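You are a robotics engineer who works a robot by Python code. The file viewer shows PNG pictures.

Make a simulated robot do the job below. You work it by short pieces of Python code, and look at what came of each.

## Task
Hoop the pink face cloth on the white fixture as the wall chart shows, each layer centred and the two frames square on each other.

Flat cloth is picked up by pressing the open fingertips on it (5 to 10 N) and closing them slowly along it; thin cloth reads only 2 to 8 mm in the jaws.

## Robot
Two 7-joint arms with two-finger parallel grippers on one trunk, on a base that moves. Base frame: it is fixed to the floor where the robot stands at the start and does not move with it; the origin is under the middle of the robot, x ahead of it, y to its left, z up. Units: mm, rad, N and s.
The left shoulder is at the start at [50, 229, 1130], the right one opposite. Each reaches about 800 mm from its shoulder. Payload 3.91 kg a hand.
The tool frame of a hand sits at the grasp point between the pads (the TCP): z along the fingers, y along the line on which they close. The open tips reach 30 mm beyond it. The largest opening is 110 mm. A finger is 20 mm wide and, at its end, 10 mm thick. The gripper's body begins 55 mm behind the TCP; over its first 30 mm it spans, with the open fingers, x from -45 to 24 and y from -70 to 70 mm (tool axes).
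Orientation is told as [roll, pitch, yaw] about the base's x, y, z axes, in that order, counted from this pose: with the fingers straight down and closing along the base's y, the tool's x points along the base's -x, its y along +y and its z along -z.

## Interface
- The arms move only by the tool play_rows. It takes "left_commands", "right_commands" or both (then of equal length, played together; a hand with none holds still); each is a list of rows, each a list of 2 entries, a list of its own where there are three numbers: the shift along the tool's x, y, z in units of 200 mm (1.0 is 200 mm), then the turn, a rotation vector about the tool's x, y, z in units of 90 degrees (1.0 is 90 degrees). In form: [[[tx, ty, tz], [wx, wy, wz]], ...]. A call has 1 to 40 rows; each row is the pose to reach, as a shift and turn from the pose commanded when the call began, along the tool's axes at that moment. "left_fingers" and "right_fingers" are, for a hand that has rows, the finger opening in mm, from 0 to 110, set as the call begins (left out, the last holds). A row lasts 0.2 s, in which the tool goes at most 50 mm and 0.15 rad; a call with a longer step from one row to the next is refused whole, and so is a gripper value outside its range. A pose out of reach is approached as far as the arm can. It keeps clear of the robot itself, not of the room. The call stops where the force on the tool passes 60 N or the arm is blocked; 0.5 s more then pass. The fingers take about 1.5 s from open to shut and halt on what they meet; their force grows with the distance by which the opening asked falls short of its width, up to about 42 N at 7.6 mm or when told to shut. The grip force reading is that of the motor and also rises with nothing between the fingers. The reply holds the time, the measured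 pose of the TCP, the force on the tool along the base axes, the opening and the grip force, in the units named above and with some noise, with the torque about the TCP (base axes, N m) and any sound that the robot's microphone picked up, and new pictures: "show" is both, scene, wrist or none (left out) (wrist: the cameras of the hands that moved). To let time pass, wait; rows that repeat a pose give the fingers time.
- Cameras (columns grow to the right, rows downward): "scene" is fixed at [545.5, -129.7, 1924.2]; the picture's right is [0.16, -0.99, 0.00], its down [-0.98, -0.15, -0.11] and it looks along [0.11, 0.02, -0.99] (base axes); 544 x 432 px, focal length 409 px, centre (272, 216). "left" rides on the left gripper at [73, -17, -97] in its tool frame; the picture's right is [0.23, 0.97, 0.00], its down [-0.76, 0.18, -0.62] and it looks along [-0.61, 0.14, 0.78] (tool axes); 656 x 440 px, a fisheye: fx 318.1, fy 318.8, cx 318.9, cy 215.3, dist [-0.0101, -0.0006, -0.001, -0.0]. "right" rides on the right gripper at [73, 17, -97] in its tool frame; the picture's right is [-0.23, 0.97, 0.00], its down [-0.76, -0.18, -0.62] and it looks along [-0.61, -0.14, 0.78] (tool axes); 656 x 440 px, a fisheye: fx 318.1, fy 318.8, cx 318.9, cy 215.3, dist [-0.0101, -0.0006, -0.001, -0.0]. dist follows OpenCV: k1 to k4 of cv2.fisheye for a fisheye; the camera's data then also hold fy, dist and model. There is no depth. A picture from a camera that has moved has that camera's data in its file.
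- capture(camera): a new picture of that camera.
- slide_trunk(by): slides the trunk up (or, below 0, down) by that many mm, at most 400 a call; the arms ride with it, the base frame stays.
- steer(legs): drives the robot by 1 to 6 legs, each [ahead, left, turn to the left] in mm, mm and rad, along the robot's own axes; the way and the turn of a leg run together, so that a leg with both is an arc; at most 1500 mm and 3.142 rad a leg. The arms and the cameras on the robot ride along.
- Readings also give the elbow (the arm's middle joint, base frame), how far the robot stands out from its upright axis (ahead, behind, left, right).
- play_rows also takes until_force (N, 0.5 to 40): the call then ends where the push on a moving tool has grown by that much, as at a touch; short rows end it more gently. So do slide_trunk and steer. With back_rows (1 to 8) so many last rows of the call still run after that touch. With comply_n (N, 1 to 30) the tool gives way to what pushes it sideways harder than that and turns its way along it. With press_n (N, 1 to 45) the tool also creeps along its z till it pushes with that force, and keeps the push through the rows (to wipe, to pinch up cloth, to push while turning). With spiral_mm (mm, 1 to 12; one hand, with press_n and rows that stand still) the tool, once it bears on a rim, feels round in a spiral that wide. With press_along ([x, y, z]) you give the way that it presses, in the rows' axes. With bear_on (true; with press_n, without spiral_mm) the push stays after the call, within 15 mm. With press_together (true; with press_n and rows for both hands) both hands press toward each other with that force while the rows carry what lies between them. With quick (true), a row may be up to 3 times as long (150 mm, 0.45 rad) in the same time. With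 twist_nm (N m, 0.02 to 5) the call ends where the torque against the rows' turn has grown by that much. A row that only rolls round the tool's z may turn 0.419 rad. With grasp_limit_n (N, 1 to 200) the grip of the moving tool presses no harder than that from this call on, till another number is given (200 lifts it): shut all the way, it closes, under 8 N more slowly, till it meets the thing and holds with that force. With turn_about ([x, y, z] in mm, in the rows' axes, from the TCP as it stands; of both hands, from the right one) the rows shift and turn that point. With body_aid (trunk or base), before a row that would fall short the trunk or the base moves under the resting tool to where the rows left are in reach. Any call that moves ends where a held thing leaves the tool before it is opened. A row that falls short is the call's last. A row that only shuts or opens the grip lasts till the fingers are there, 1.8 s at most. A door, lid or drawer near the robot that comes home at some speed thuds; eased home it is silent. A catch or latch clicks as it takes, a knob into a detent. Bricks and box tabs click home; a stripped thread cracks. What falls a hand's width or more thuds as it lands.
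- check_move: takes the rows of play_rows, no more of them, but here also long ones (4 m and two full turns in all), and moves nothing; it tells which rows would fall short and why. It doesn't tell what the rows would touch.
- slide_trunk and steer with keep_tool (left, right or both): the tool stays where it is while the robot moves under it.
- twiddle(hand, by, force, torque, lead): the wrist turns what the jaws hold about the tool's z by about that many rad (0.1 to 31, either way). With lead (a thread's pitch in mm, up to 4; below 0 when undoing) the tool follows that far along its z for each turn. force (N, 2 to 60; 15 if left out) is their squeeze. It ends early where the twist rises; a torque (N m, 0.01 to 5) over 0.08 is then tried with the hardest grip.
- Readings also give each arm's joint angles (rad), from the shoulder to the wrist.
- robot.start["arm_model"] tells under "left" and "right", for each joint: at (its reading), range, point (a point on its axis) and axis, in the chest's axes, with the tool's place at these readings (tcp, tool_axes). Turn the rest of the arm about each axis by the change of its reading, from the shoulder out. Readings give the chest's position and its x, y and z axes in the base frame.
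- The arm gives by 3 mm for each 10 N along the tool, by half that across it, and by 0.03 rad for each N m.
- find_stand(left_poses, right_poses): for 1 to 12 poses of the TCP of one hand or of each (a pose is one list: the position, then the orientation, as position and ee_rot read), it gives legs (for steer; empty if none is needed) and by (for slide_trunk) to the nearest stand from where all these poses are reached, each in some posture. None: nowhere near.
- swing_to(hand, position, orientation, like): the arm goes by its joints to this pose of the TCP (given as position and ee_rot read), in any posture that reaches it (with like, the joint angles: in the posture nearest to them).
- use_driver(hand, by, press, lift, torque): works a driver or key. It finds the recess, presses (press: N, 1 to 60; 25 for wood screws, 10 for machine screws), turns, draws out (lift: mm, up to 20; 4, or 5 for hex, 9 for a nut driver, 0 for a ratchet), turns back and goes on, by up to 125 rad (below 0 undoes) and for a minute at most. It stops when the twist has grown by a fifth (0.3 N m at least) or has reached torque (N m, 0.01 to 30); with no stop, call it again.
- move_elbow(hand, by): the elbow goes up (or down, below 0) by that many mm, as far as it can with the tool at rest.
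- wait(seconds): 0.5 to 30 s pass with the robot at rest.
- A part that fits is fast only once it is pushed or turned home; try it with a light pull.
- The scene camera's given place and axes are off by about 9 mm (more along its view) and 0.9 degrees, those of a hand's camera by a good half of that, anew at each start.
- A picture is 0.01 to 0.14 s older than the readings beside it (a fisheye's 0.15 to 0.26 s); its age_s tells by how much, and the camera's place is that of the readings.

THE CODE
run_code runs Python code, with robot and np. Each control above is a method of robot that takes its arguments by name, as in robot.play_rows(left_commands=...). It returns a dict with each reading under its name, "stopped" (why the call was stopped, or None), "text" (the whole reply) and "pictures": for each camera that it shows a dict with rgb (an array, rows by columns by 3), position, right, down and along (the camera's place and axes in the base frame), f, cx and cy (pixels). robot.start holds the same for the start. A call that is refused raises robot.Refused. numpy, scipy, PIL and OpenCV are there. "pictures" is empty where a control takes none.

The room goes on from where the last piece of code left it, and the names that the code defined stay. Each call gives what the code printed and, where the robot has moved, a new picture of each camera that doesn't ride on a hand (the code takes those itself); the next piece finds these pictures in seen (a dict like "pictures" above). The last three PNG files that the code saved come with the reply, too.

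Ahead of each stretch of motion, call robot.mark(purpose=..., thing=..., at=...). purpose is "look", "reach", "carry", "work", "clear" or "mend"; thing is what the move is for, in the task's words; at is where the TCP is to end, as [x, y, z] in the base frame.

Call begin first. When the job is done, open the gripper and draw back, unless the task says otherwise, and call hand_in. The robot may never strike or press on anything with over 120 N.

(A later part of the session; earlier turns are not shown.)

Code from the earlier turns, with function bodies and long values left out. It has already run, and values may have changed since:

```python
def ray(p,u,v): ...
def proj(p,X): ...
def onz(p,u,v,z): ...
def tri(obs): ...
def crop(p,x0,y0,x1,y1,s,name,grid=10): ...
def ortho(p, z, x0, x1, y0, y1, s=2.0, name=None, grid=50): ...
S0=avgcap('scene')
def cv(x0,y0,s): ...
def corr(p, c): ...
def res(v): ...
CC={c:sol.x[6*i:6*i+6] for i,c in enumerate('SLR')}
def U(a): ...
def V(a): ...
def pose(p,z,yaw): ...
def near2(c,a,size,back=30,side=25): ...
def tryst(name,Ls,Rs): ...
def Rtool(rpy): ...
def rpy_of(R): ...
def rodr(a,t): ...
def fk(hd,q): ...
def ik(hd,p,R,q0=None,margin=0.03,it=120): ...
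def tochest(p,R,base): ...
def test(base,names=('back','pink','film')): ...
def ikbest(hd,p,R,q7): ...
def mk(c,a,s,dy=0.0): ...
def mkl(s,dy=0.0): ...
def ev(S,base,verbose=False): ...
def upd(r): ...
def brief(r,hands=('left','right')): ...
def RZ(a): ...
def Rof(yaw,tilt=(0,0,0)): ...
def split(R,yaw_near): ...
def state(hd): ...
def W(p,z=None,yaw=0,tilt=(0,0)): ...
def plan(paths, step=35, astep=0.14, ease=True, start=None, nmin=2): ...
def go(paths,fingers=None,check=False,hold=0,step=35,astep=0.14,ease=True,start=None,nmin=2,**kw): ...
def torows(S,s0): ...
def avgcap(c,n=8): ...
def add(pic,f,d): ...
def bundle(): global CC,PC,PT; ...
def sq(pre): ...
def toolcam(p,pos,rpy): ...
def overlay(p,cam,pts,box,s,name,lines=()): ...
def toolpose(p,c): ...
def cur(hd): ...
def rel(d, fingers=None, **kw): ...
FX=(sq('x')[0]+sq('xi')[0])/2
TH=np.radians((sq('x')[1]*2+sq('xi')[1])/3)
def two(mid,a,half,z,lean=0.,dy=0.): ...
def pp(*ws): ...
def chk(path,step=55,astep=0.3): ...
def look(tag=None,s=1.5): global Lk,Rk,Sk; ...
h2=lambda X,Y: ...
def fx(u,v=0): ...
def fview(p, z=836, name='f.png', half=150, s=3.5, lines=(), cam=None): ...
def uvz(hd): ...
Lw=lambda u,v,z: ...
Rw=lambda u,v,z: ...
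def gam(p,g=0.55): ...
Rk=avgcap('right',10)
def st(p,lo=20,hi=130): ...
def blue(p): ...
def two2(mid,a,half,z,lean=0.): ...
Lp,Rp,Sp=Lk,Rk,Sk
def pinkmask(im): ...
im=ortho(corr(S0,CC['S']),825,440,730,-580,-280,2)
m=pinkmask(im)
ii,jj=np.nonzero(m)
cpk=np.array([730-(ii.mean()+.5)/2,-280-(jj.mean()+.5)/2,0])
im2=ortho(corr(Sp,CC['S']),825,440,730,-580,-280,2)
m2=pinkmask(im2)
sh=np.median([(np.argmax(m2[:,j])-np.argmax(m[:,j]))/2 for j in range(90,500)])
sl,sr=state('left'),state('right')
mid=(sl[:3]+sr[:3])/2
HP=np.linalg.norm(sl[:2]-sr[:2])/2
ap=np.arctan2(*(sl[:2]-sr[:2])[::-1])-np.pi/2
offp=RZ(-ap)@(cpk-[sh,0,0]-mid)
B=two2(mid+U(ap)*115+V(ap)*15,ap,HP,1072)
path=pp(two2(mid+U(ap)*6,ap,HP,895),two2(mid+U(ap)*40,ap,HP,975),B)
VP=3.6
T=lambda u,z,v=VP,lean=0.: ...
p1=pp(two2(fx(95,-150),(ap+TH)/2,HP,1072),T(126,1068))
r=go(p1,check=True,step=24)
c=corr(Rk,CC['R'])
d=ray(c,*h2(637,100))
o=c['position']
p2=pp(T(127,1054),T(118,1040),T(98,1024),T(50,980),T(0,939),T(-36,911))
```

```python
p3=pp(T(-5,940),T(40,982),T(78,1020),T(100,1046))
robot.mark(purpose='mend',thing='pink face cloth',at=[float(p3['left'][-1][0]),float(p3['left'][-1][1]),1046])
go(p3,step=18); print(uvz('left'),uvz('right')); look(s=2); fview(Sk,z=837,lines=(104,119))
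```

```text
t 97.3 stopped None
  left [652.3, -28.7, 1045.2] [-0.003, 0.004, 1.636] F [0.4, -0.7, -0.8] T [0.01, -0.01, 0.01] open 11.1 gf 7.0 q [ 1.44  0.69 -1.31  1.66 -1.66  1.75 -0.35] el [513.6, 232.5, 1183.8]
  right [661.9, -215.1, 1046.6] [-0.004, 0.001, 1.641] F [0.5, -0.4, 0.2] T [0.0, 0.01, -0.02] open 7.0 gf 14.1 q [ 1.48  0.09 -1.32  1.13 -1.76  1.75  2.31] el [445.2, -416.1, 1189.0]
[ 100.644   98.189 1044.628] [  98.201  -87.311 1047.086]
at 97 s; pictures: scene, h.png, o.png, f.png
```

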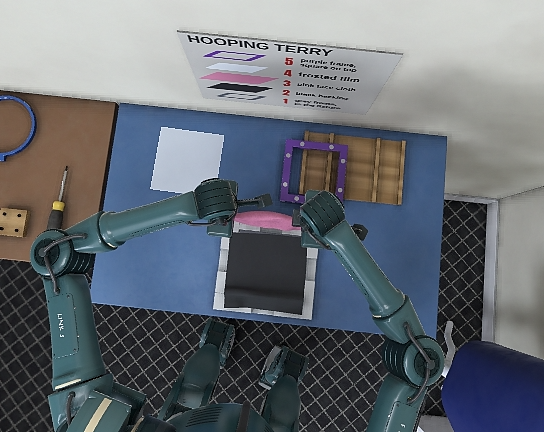

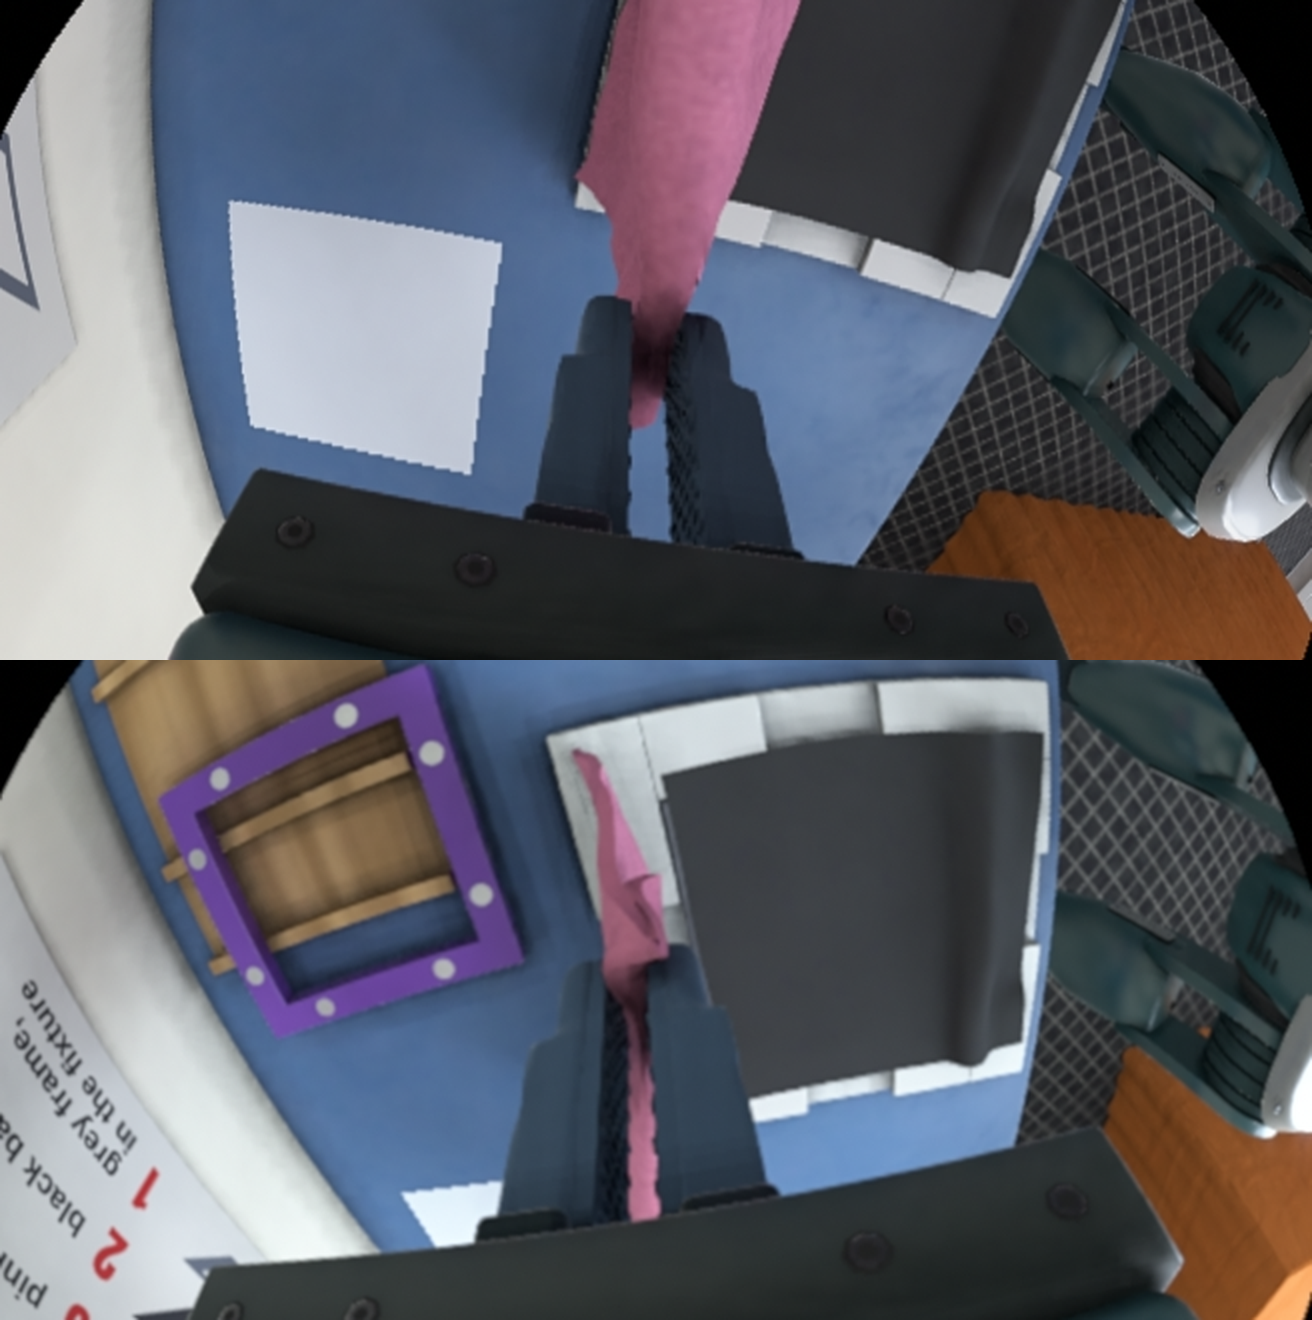

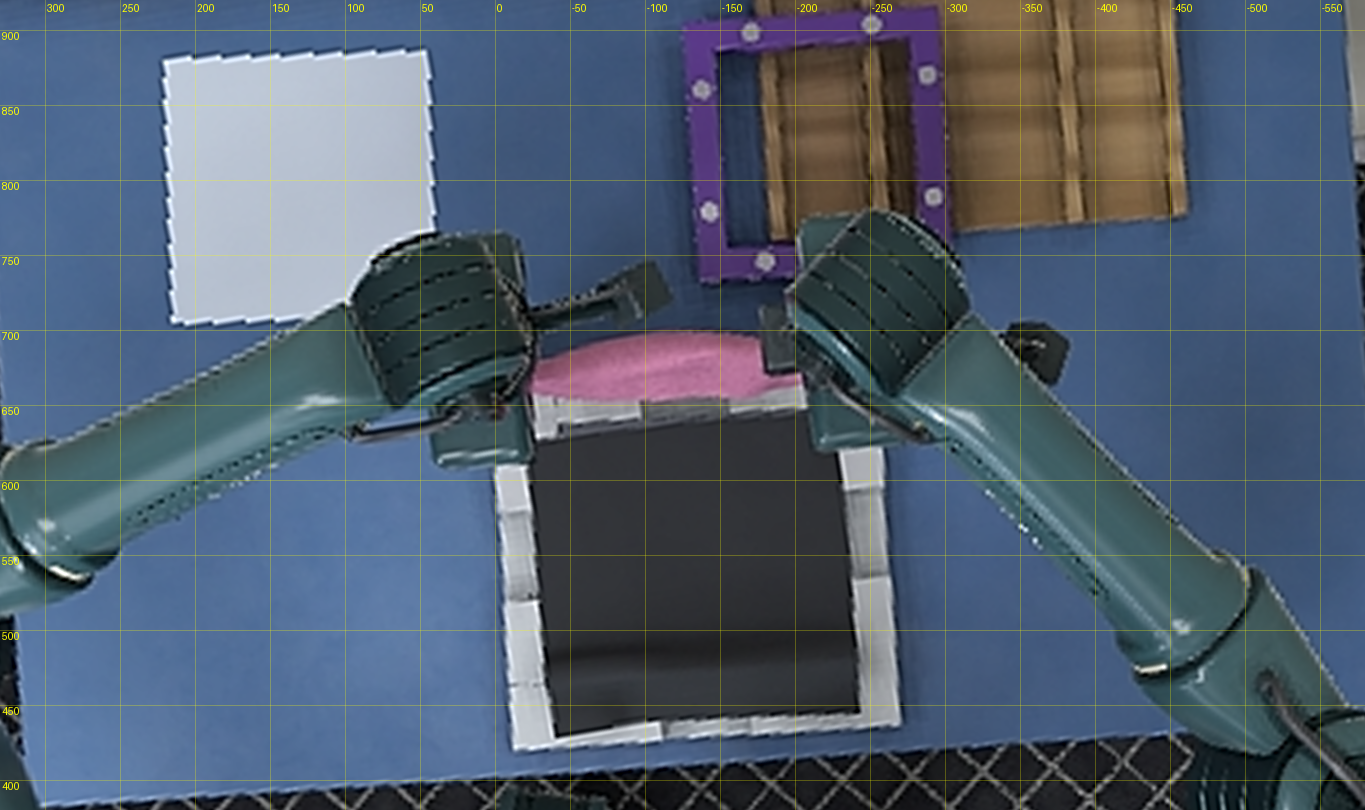

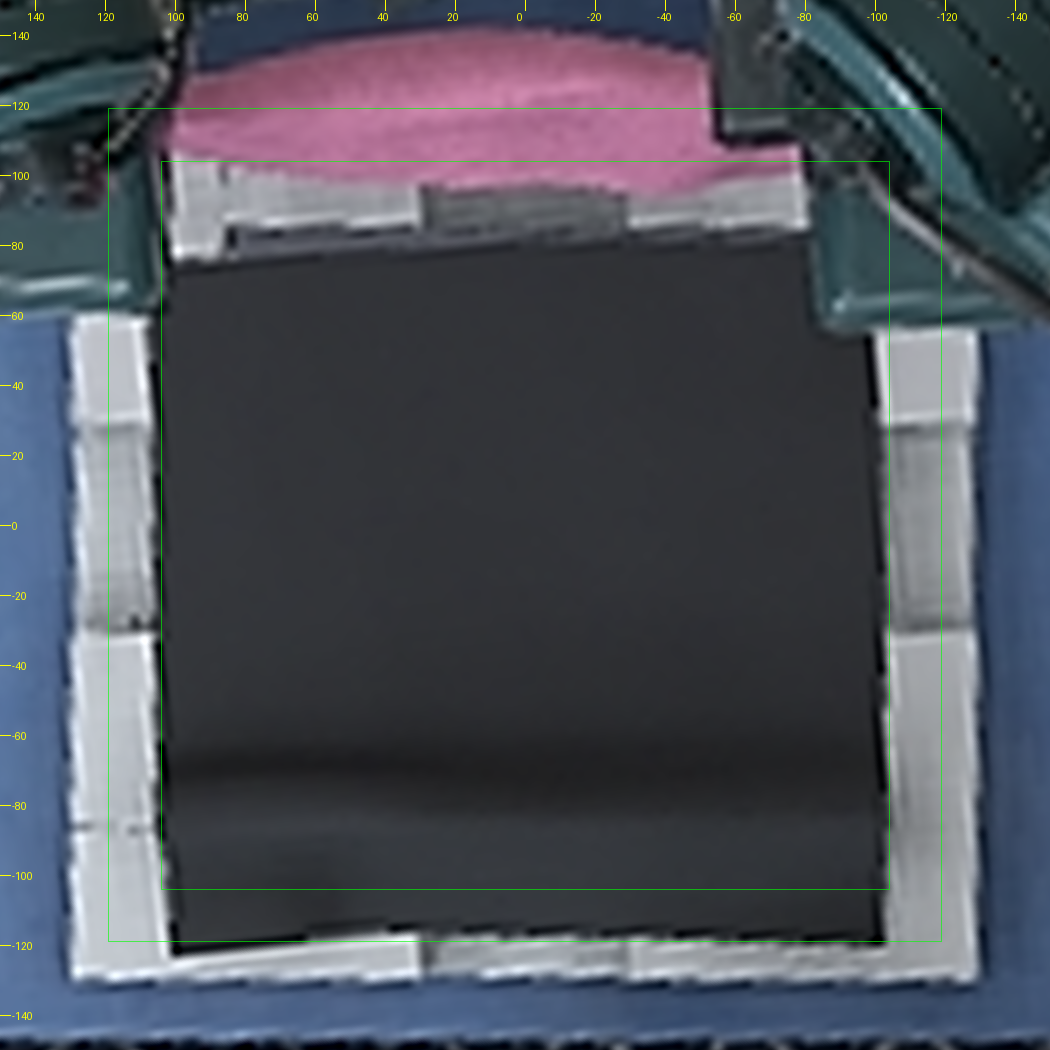

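```python
VP=5.5
p4=pp(T(78,1043),T(56,1035))
robot.mark(purpose='mend',thing='pink face cloth',at=[float(p4['left'][-1][0]),float(p4['left'][-1][1]),1035])
go(p4,step=14); print(uvz('left'),uvz('right')); look(s=2); fview(Sk,z=838,lines=(104,119))
```

```text
t 98.8 stopped None
  left [607.8, -29.9, 1033.8] [0.005, -0.003, 1.64] F [0.1, -0.8, -0.6] T [-0.03, 0.01, 0.0] open 11.1 gf 7.6 q [ 1.41  0.74 -1.33  1.85 -1.64  1.74 -0.22] el [507.0, 248.4, 1176.2]
  right [619.3, -221.3, 1036.6] [0.002, 0.0, 1.63] F [-0.4, 0.1, -0.9] T [0.0, -0.02, -0.01] open 7.0 gf 14.1 q [ 1.43  0.21 -1.32  1.39 -1.75  1.76  2.46] el [432.7, -447.0, 1175.6]
[  55.223   99.1   1034.854] [  55.779  -91.643 1037.004]
at 99 s; pictures: scene, h.png, o.png, f.png
```

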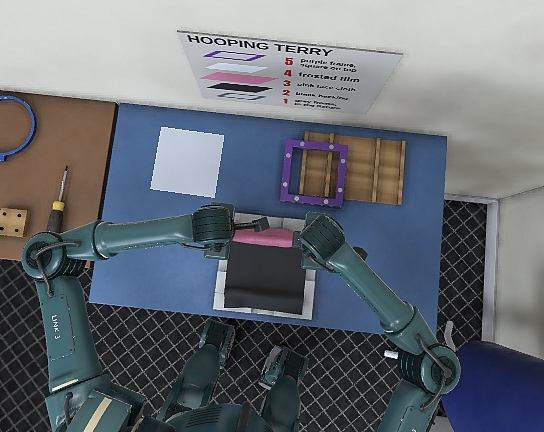

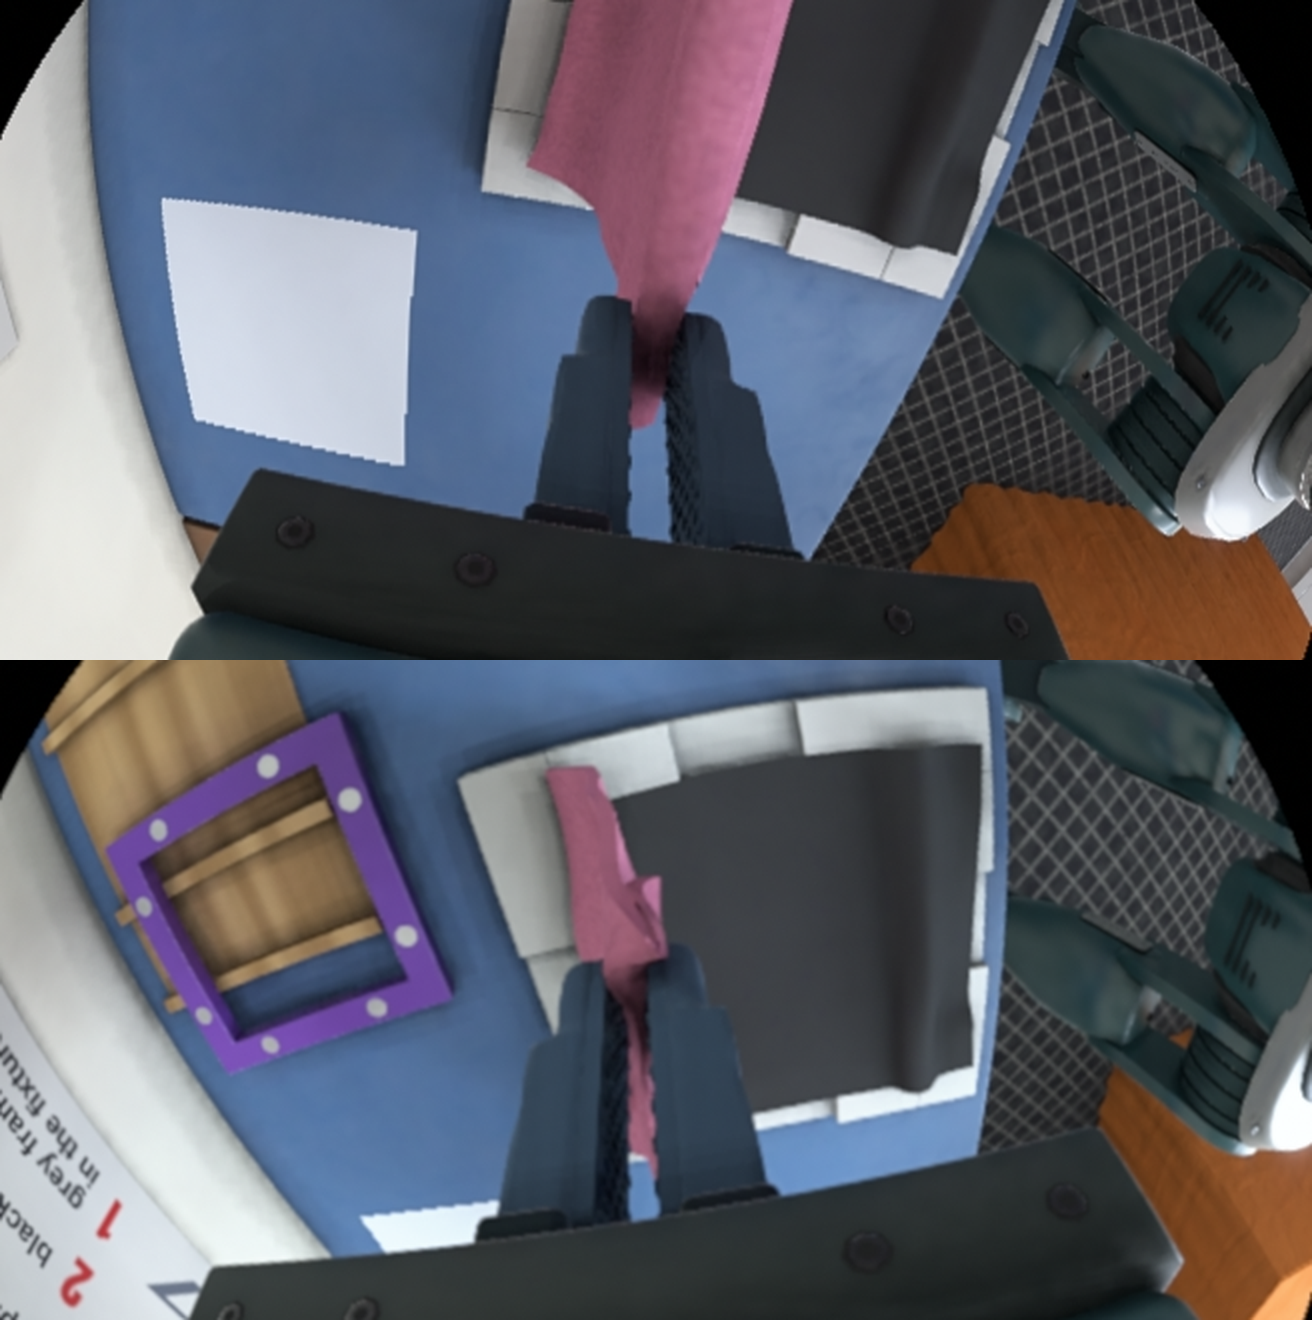

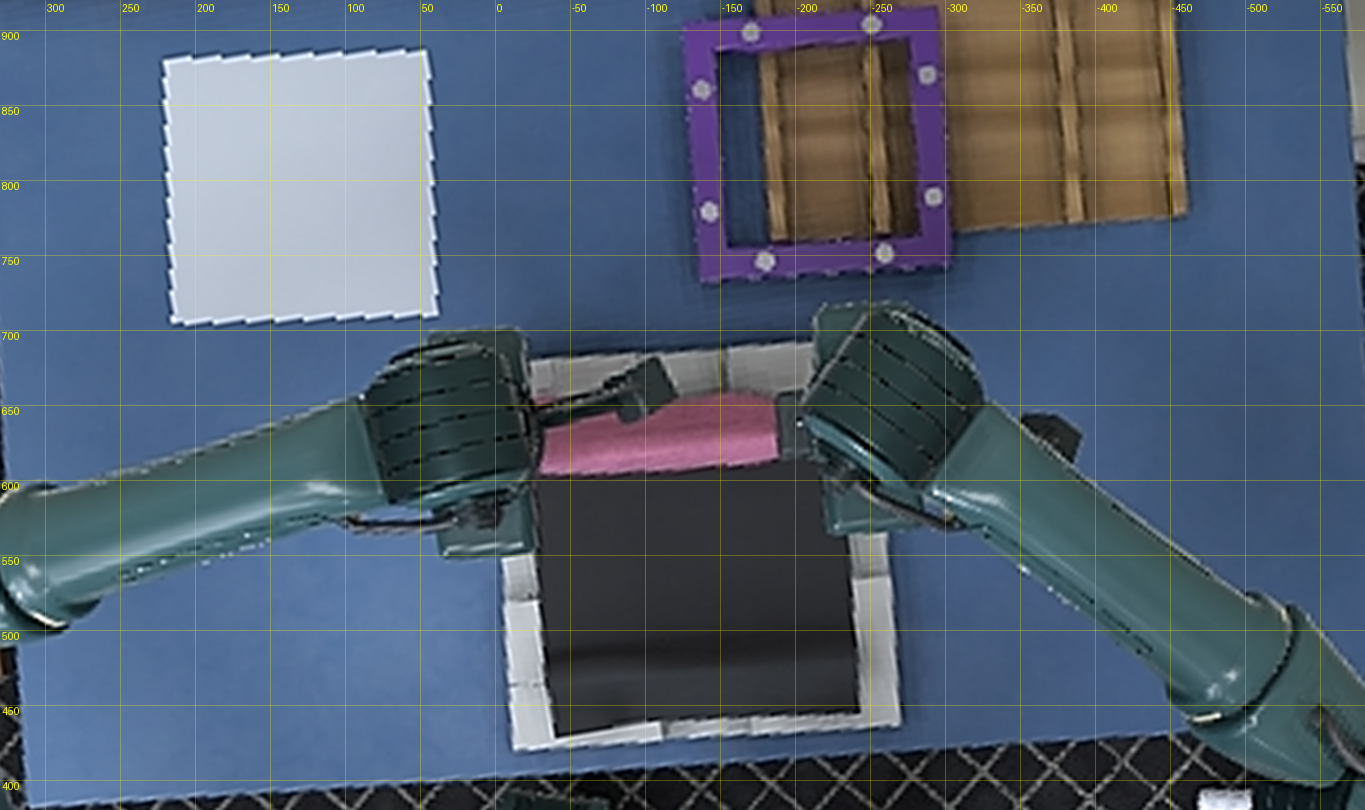

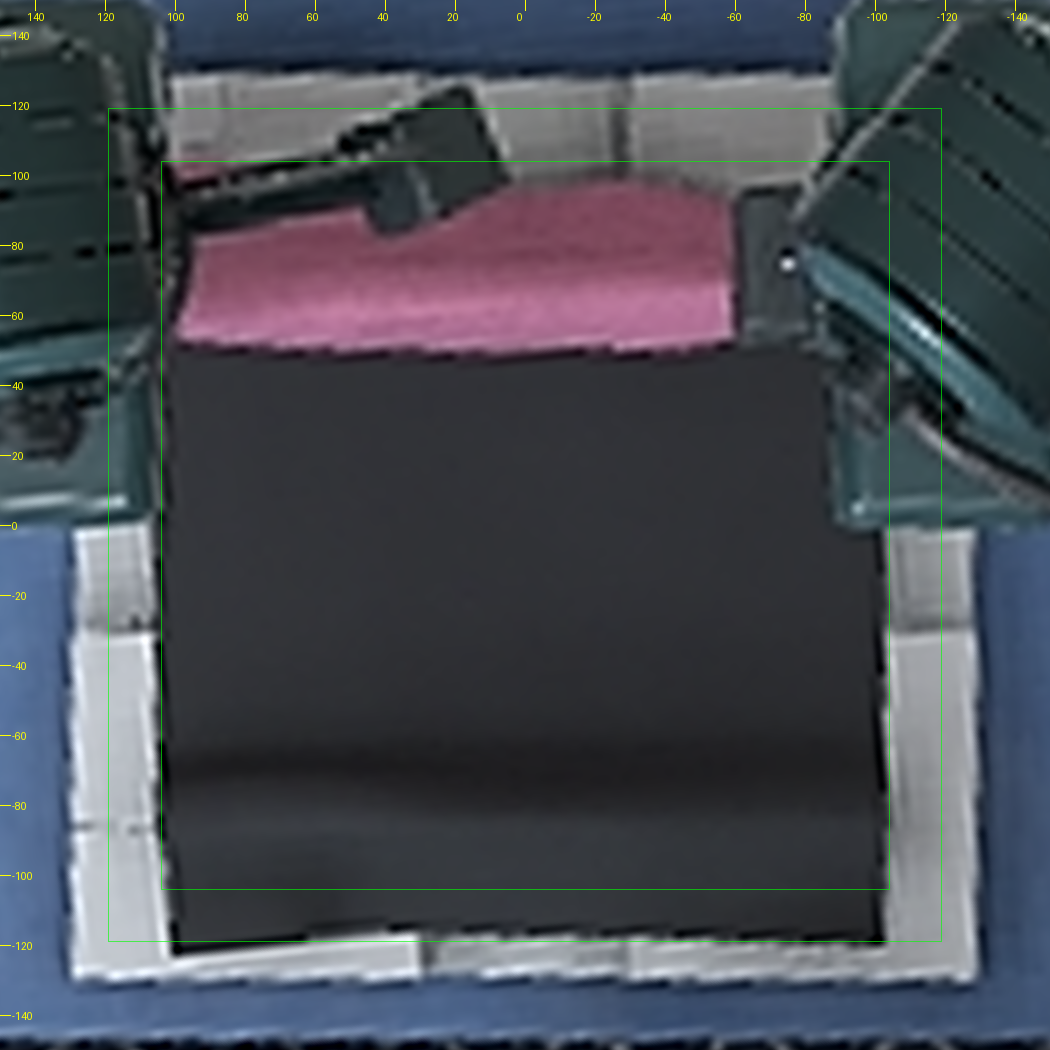

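```python
def T2(u,z,sk=0,v=None):
    l,r=T(u,z,VP if v is None else v); l[:2]-=U(TH)[:2]*sk; r[:2]+=U(TH)[:2]*sk; return l,r
p4=pp(T2(32,1014,2.5),T2(6,988,2.5))
robot.mark(purpose='carry',thing='pink face cloth',at=[float(p4['left'][-1][0]),float(p4['left'][-1][1]),988])
go(p4,step=14); print(uvz('left'),uvz('right')); look(s=2); fview(Sk,z=838,lines=(104,119))
```

```text
t 101.1 stopped None
  left [556.0, -31.9, 987.4] [0.0, -0.003, 1.633] F [-0.1, -0.2, 0.0] T [0.03, 0.01, 0.02] open 11.1 gf 6.7 q [ 1.31  0.79 -1.38  2.05 -1.74  1.66 -0.08] el [493.9, 263.4, 1157.2]
  right [572.5, -224.6, 987.3] [0.001, 0.0, 1.641] F [-1.0, 0.7, -0.6] T [-0.02, -0.03, -0.02] open 7.0 gf 14.7 q [ 1.32  0.31 -1.37  1.62 -1.8   1.7   2.57] el [414.2, -476.2, 1144.2]
[  3.777 100.993 987.61 ] [  8.902 -90.988 986.832]
at 101 s; pictures: scene, h.png, o.png, f.png
```

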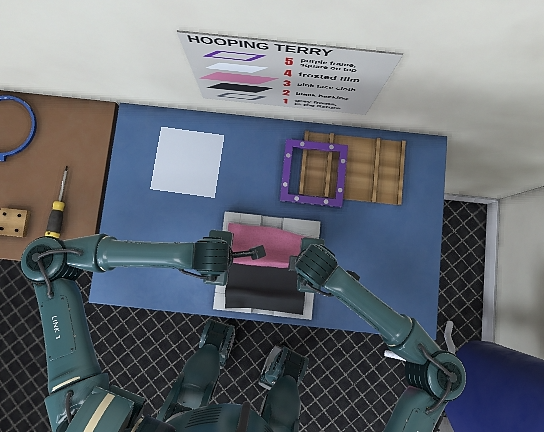

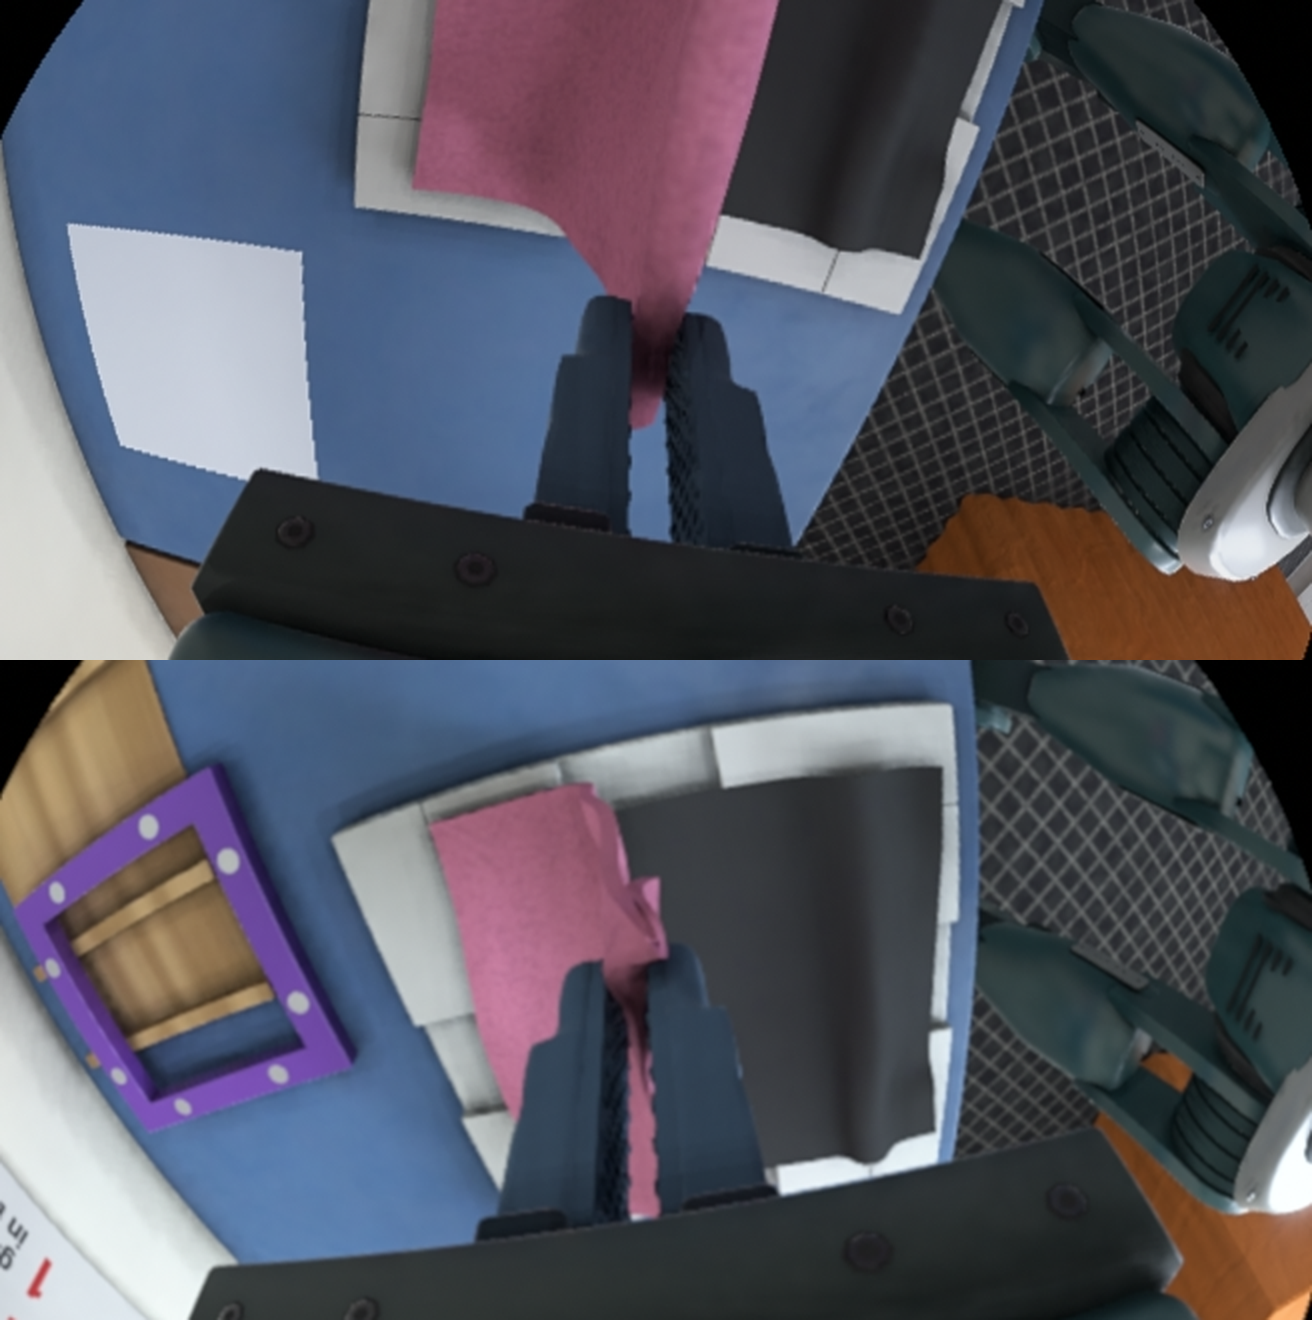

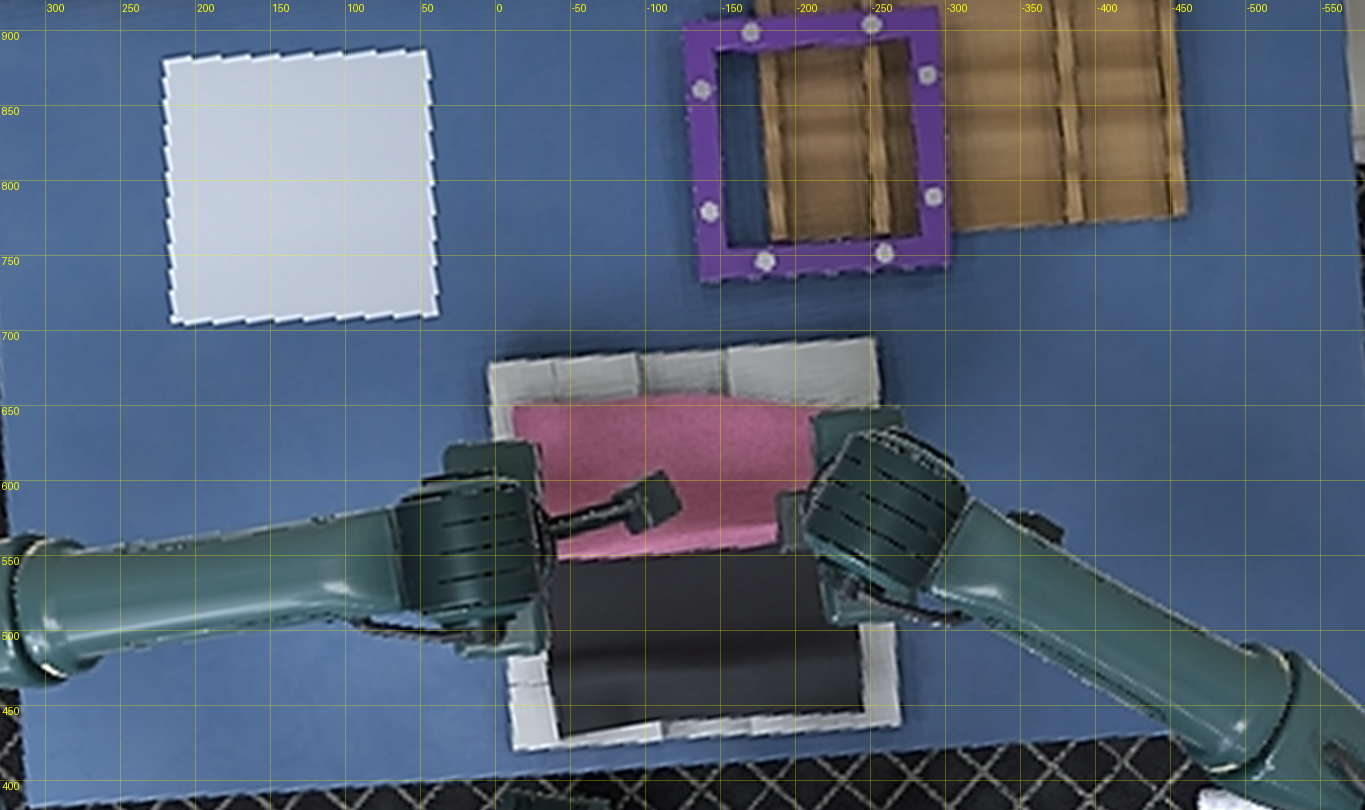

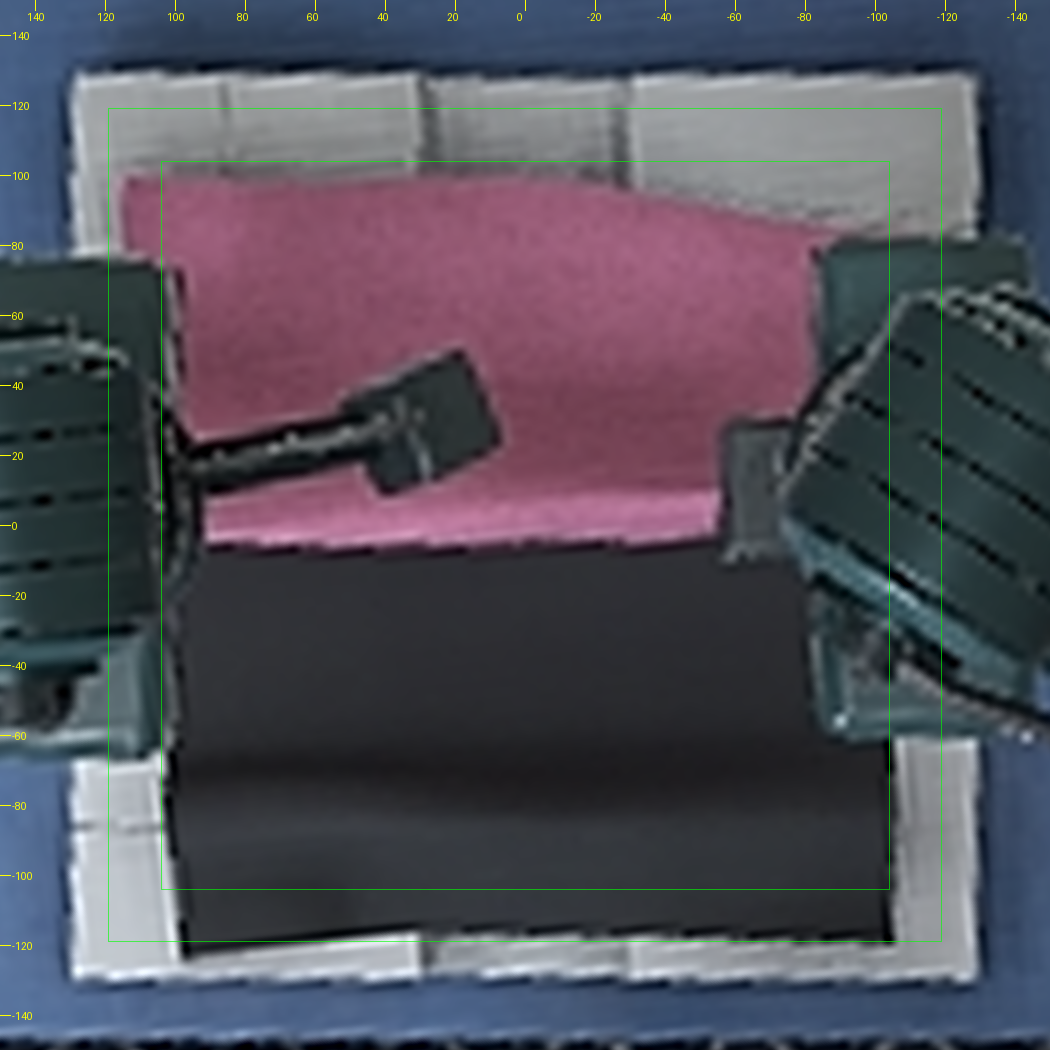

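```python
VP=4.5
p4=pp(T2(-24,958,-1),T2(-60,913,-3))
robot.mark(purpose='carry',thing='pink face cloth',at=[float(p4['left'][-1][0]),float(p4['left'][-1][1]),913])
go(p4,step=14); print(uvz('left'),uvz('right')); look(s=2); fview(Sk,z=838,lines=(104,119))
```

```text
t 103.5 stopped None
  left [496.1, -35.9, 913.5] [-0.002, 0.005, 1.635] F [0.1, -1.0, -0.2] T [-0.03, -0.02, 0.0] open 11.1 gf 6.6 q [ 1.14  0.79 -1.5   2.18 -1.95  1.55  0.08] el [484.2, 263.0, 1114.3]
  right [502.0, -227.4, 912.8] [-0.001, 0.0, 1.639] F [0.0, 0.9, -0.5] T [-0.02, 0.0, 0.01] open 7.0 gf 14.2 q [ 1.16  0.42 -1.47  1.87 -1.95  1.61  2.73] el [382.8, -501.6, 1098.1]
[-56.155 100.496 913.906] [-61.534 -90.378 912.453]
at 104 s; pictures: scene, h.png, o.png, f.png
```

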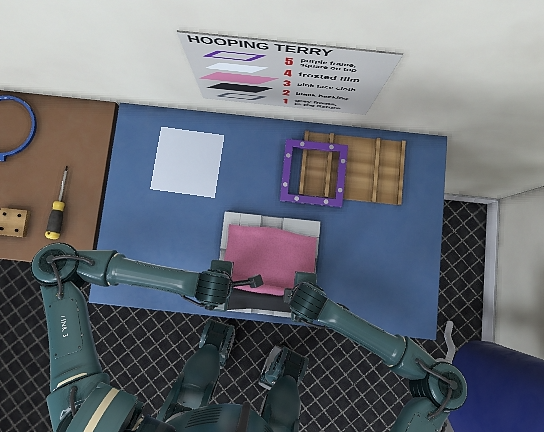

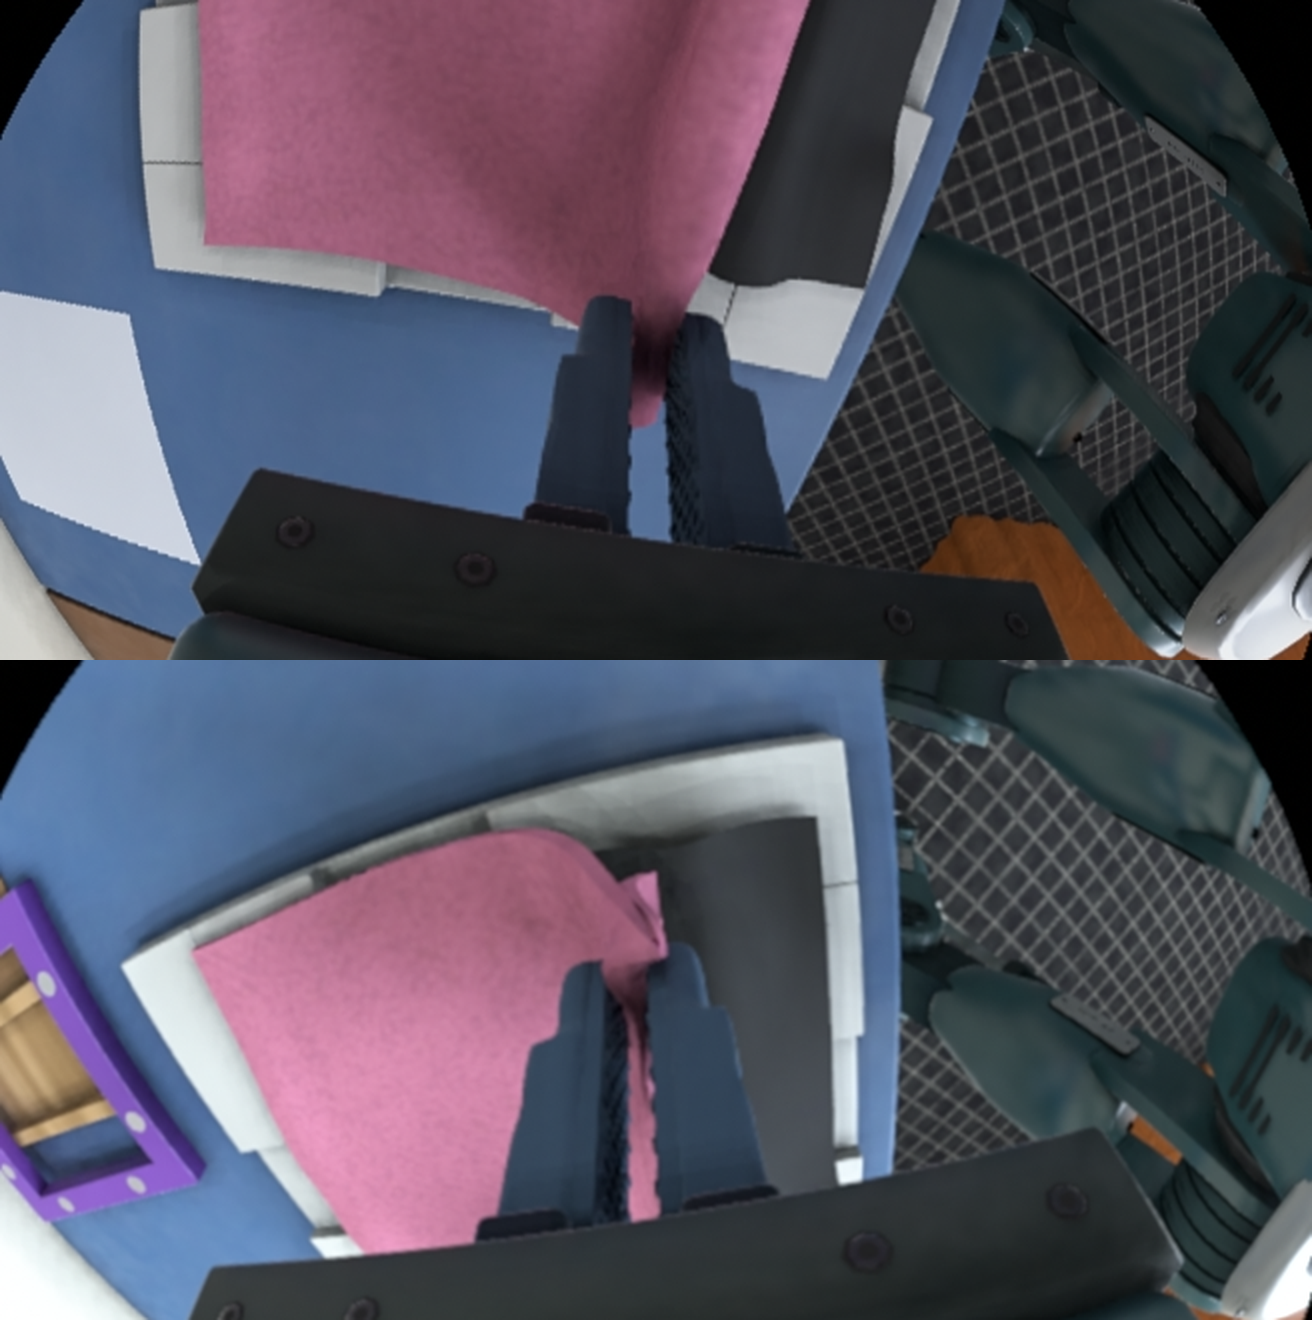

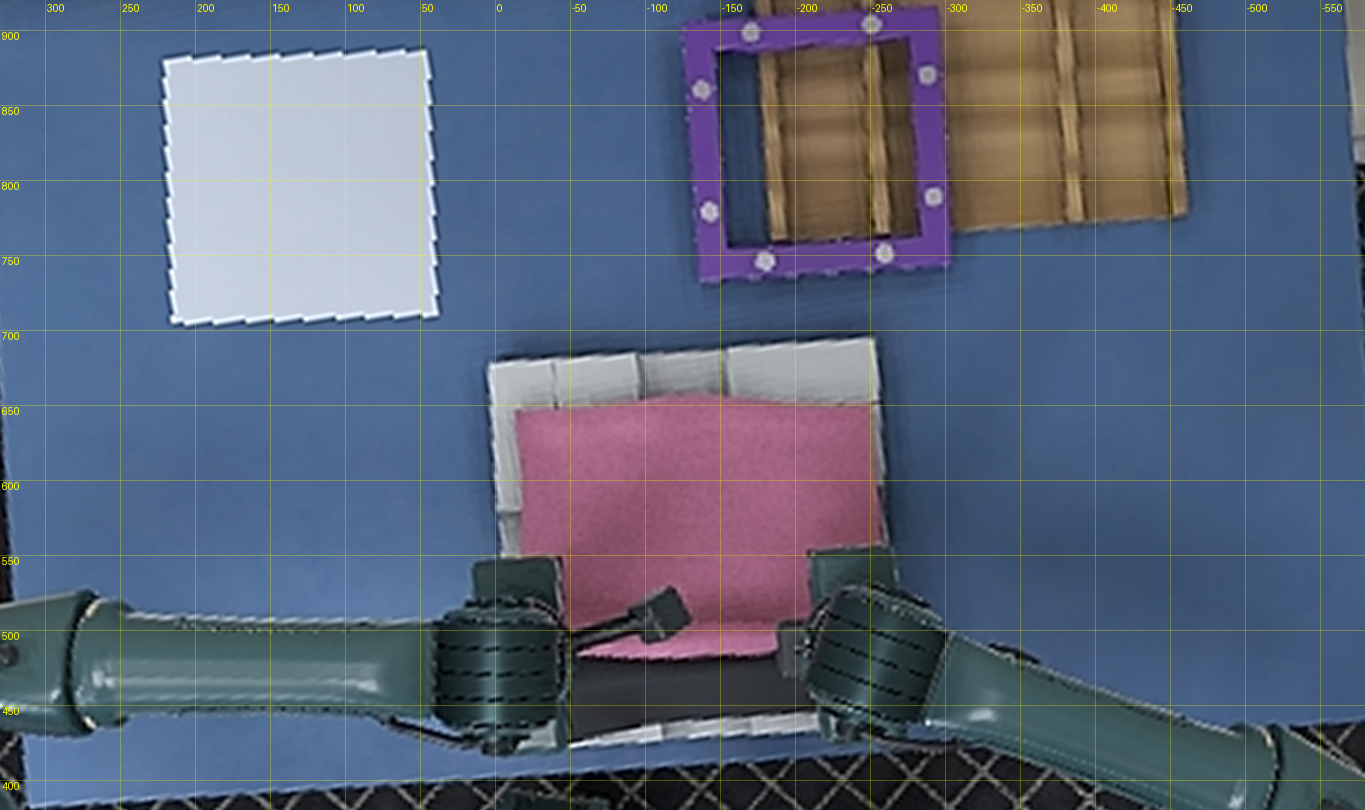

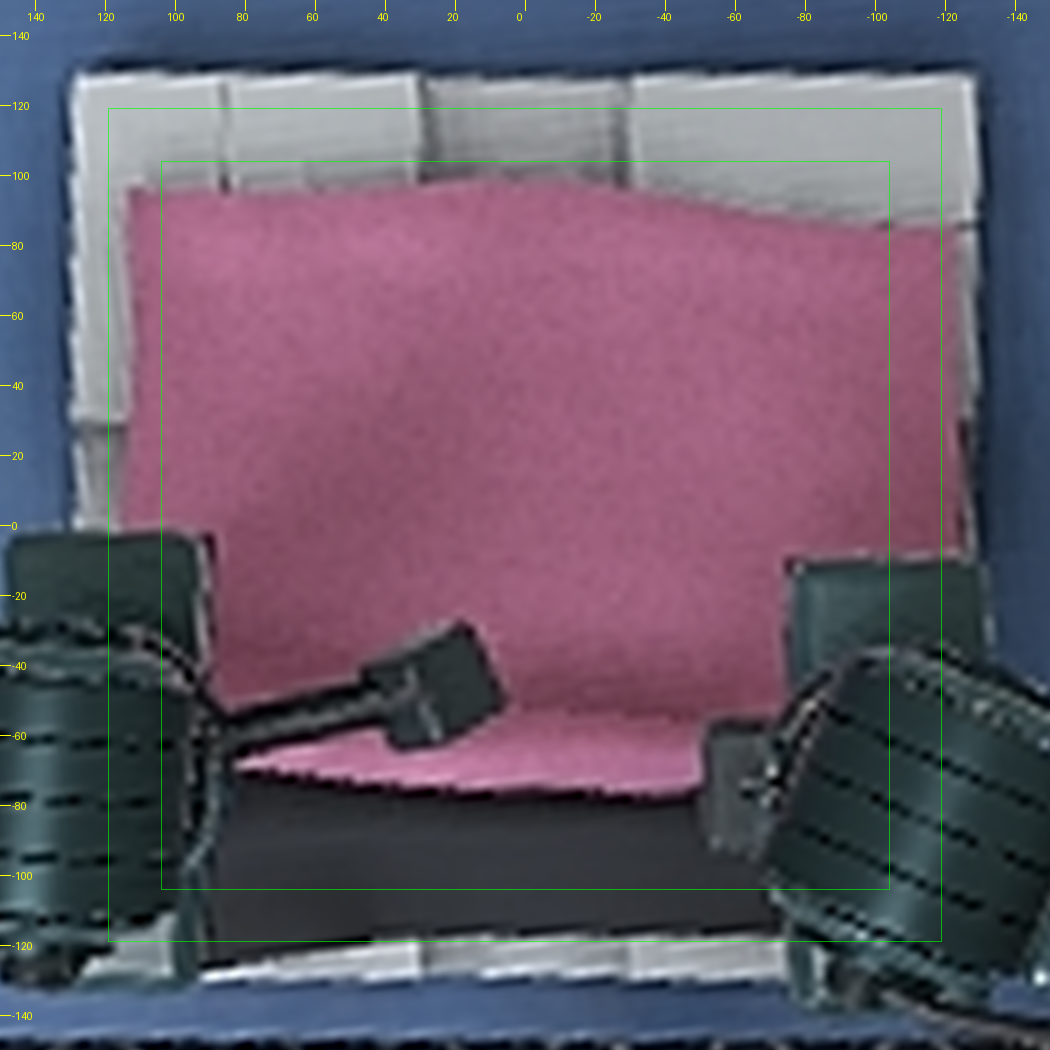

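```python
p4=pp(T2(-75,898,-4),T2(-84,885,-4),T2(-85,876,-4))
r=go(p4,check=True,step=10)
robot.mark(purpose='carry',thing='pink face cloth',at=[float(p4['left'][-1][0]),float(p4['left'][-1][1]),876])
go(p4,step=10); print(uvz('left'),uvz('right')); look(s=2); fview(Sk,z=838,lines=(104,119))
```

```text
6 rows: every row is in reach
t 105.2 stopped None
  left [470.0, -41.4, 876.3] [-0.001, 0.0, 1.641] F [0.1, 0.8, 0.2] T [-0.01, 0.02, 0.0] open 11.1 gf 7.5 q [ 1.05  0.76 -1.56  2.19 -2.08  1.51  0.14] el [475.6, 258.4, 1094.7]
  right [475.6, -231.3, 876.0] [-0.001, 0.0, 1.639] F [0.3, -0.4, 1.3] T [0.01, -0.01, -0.02] open 7.0 gf 14.1 q [ 1.08  0.46 -1.53  1.92 -2.04  1.56  2.76] el [369.0, -511.4, 1079.1]
[-81.973  97.735 876.082] [-88.64  -92.202 876.468]
at 105 s; pictures: scene, h.png, o.png, f.png
```

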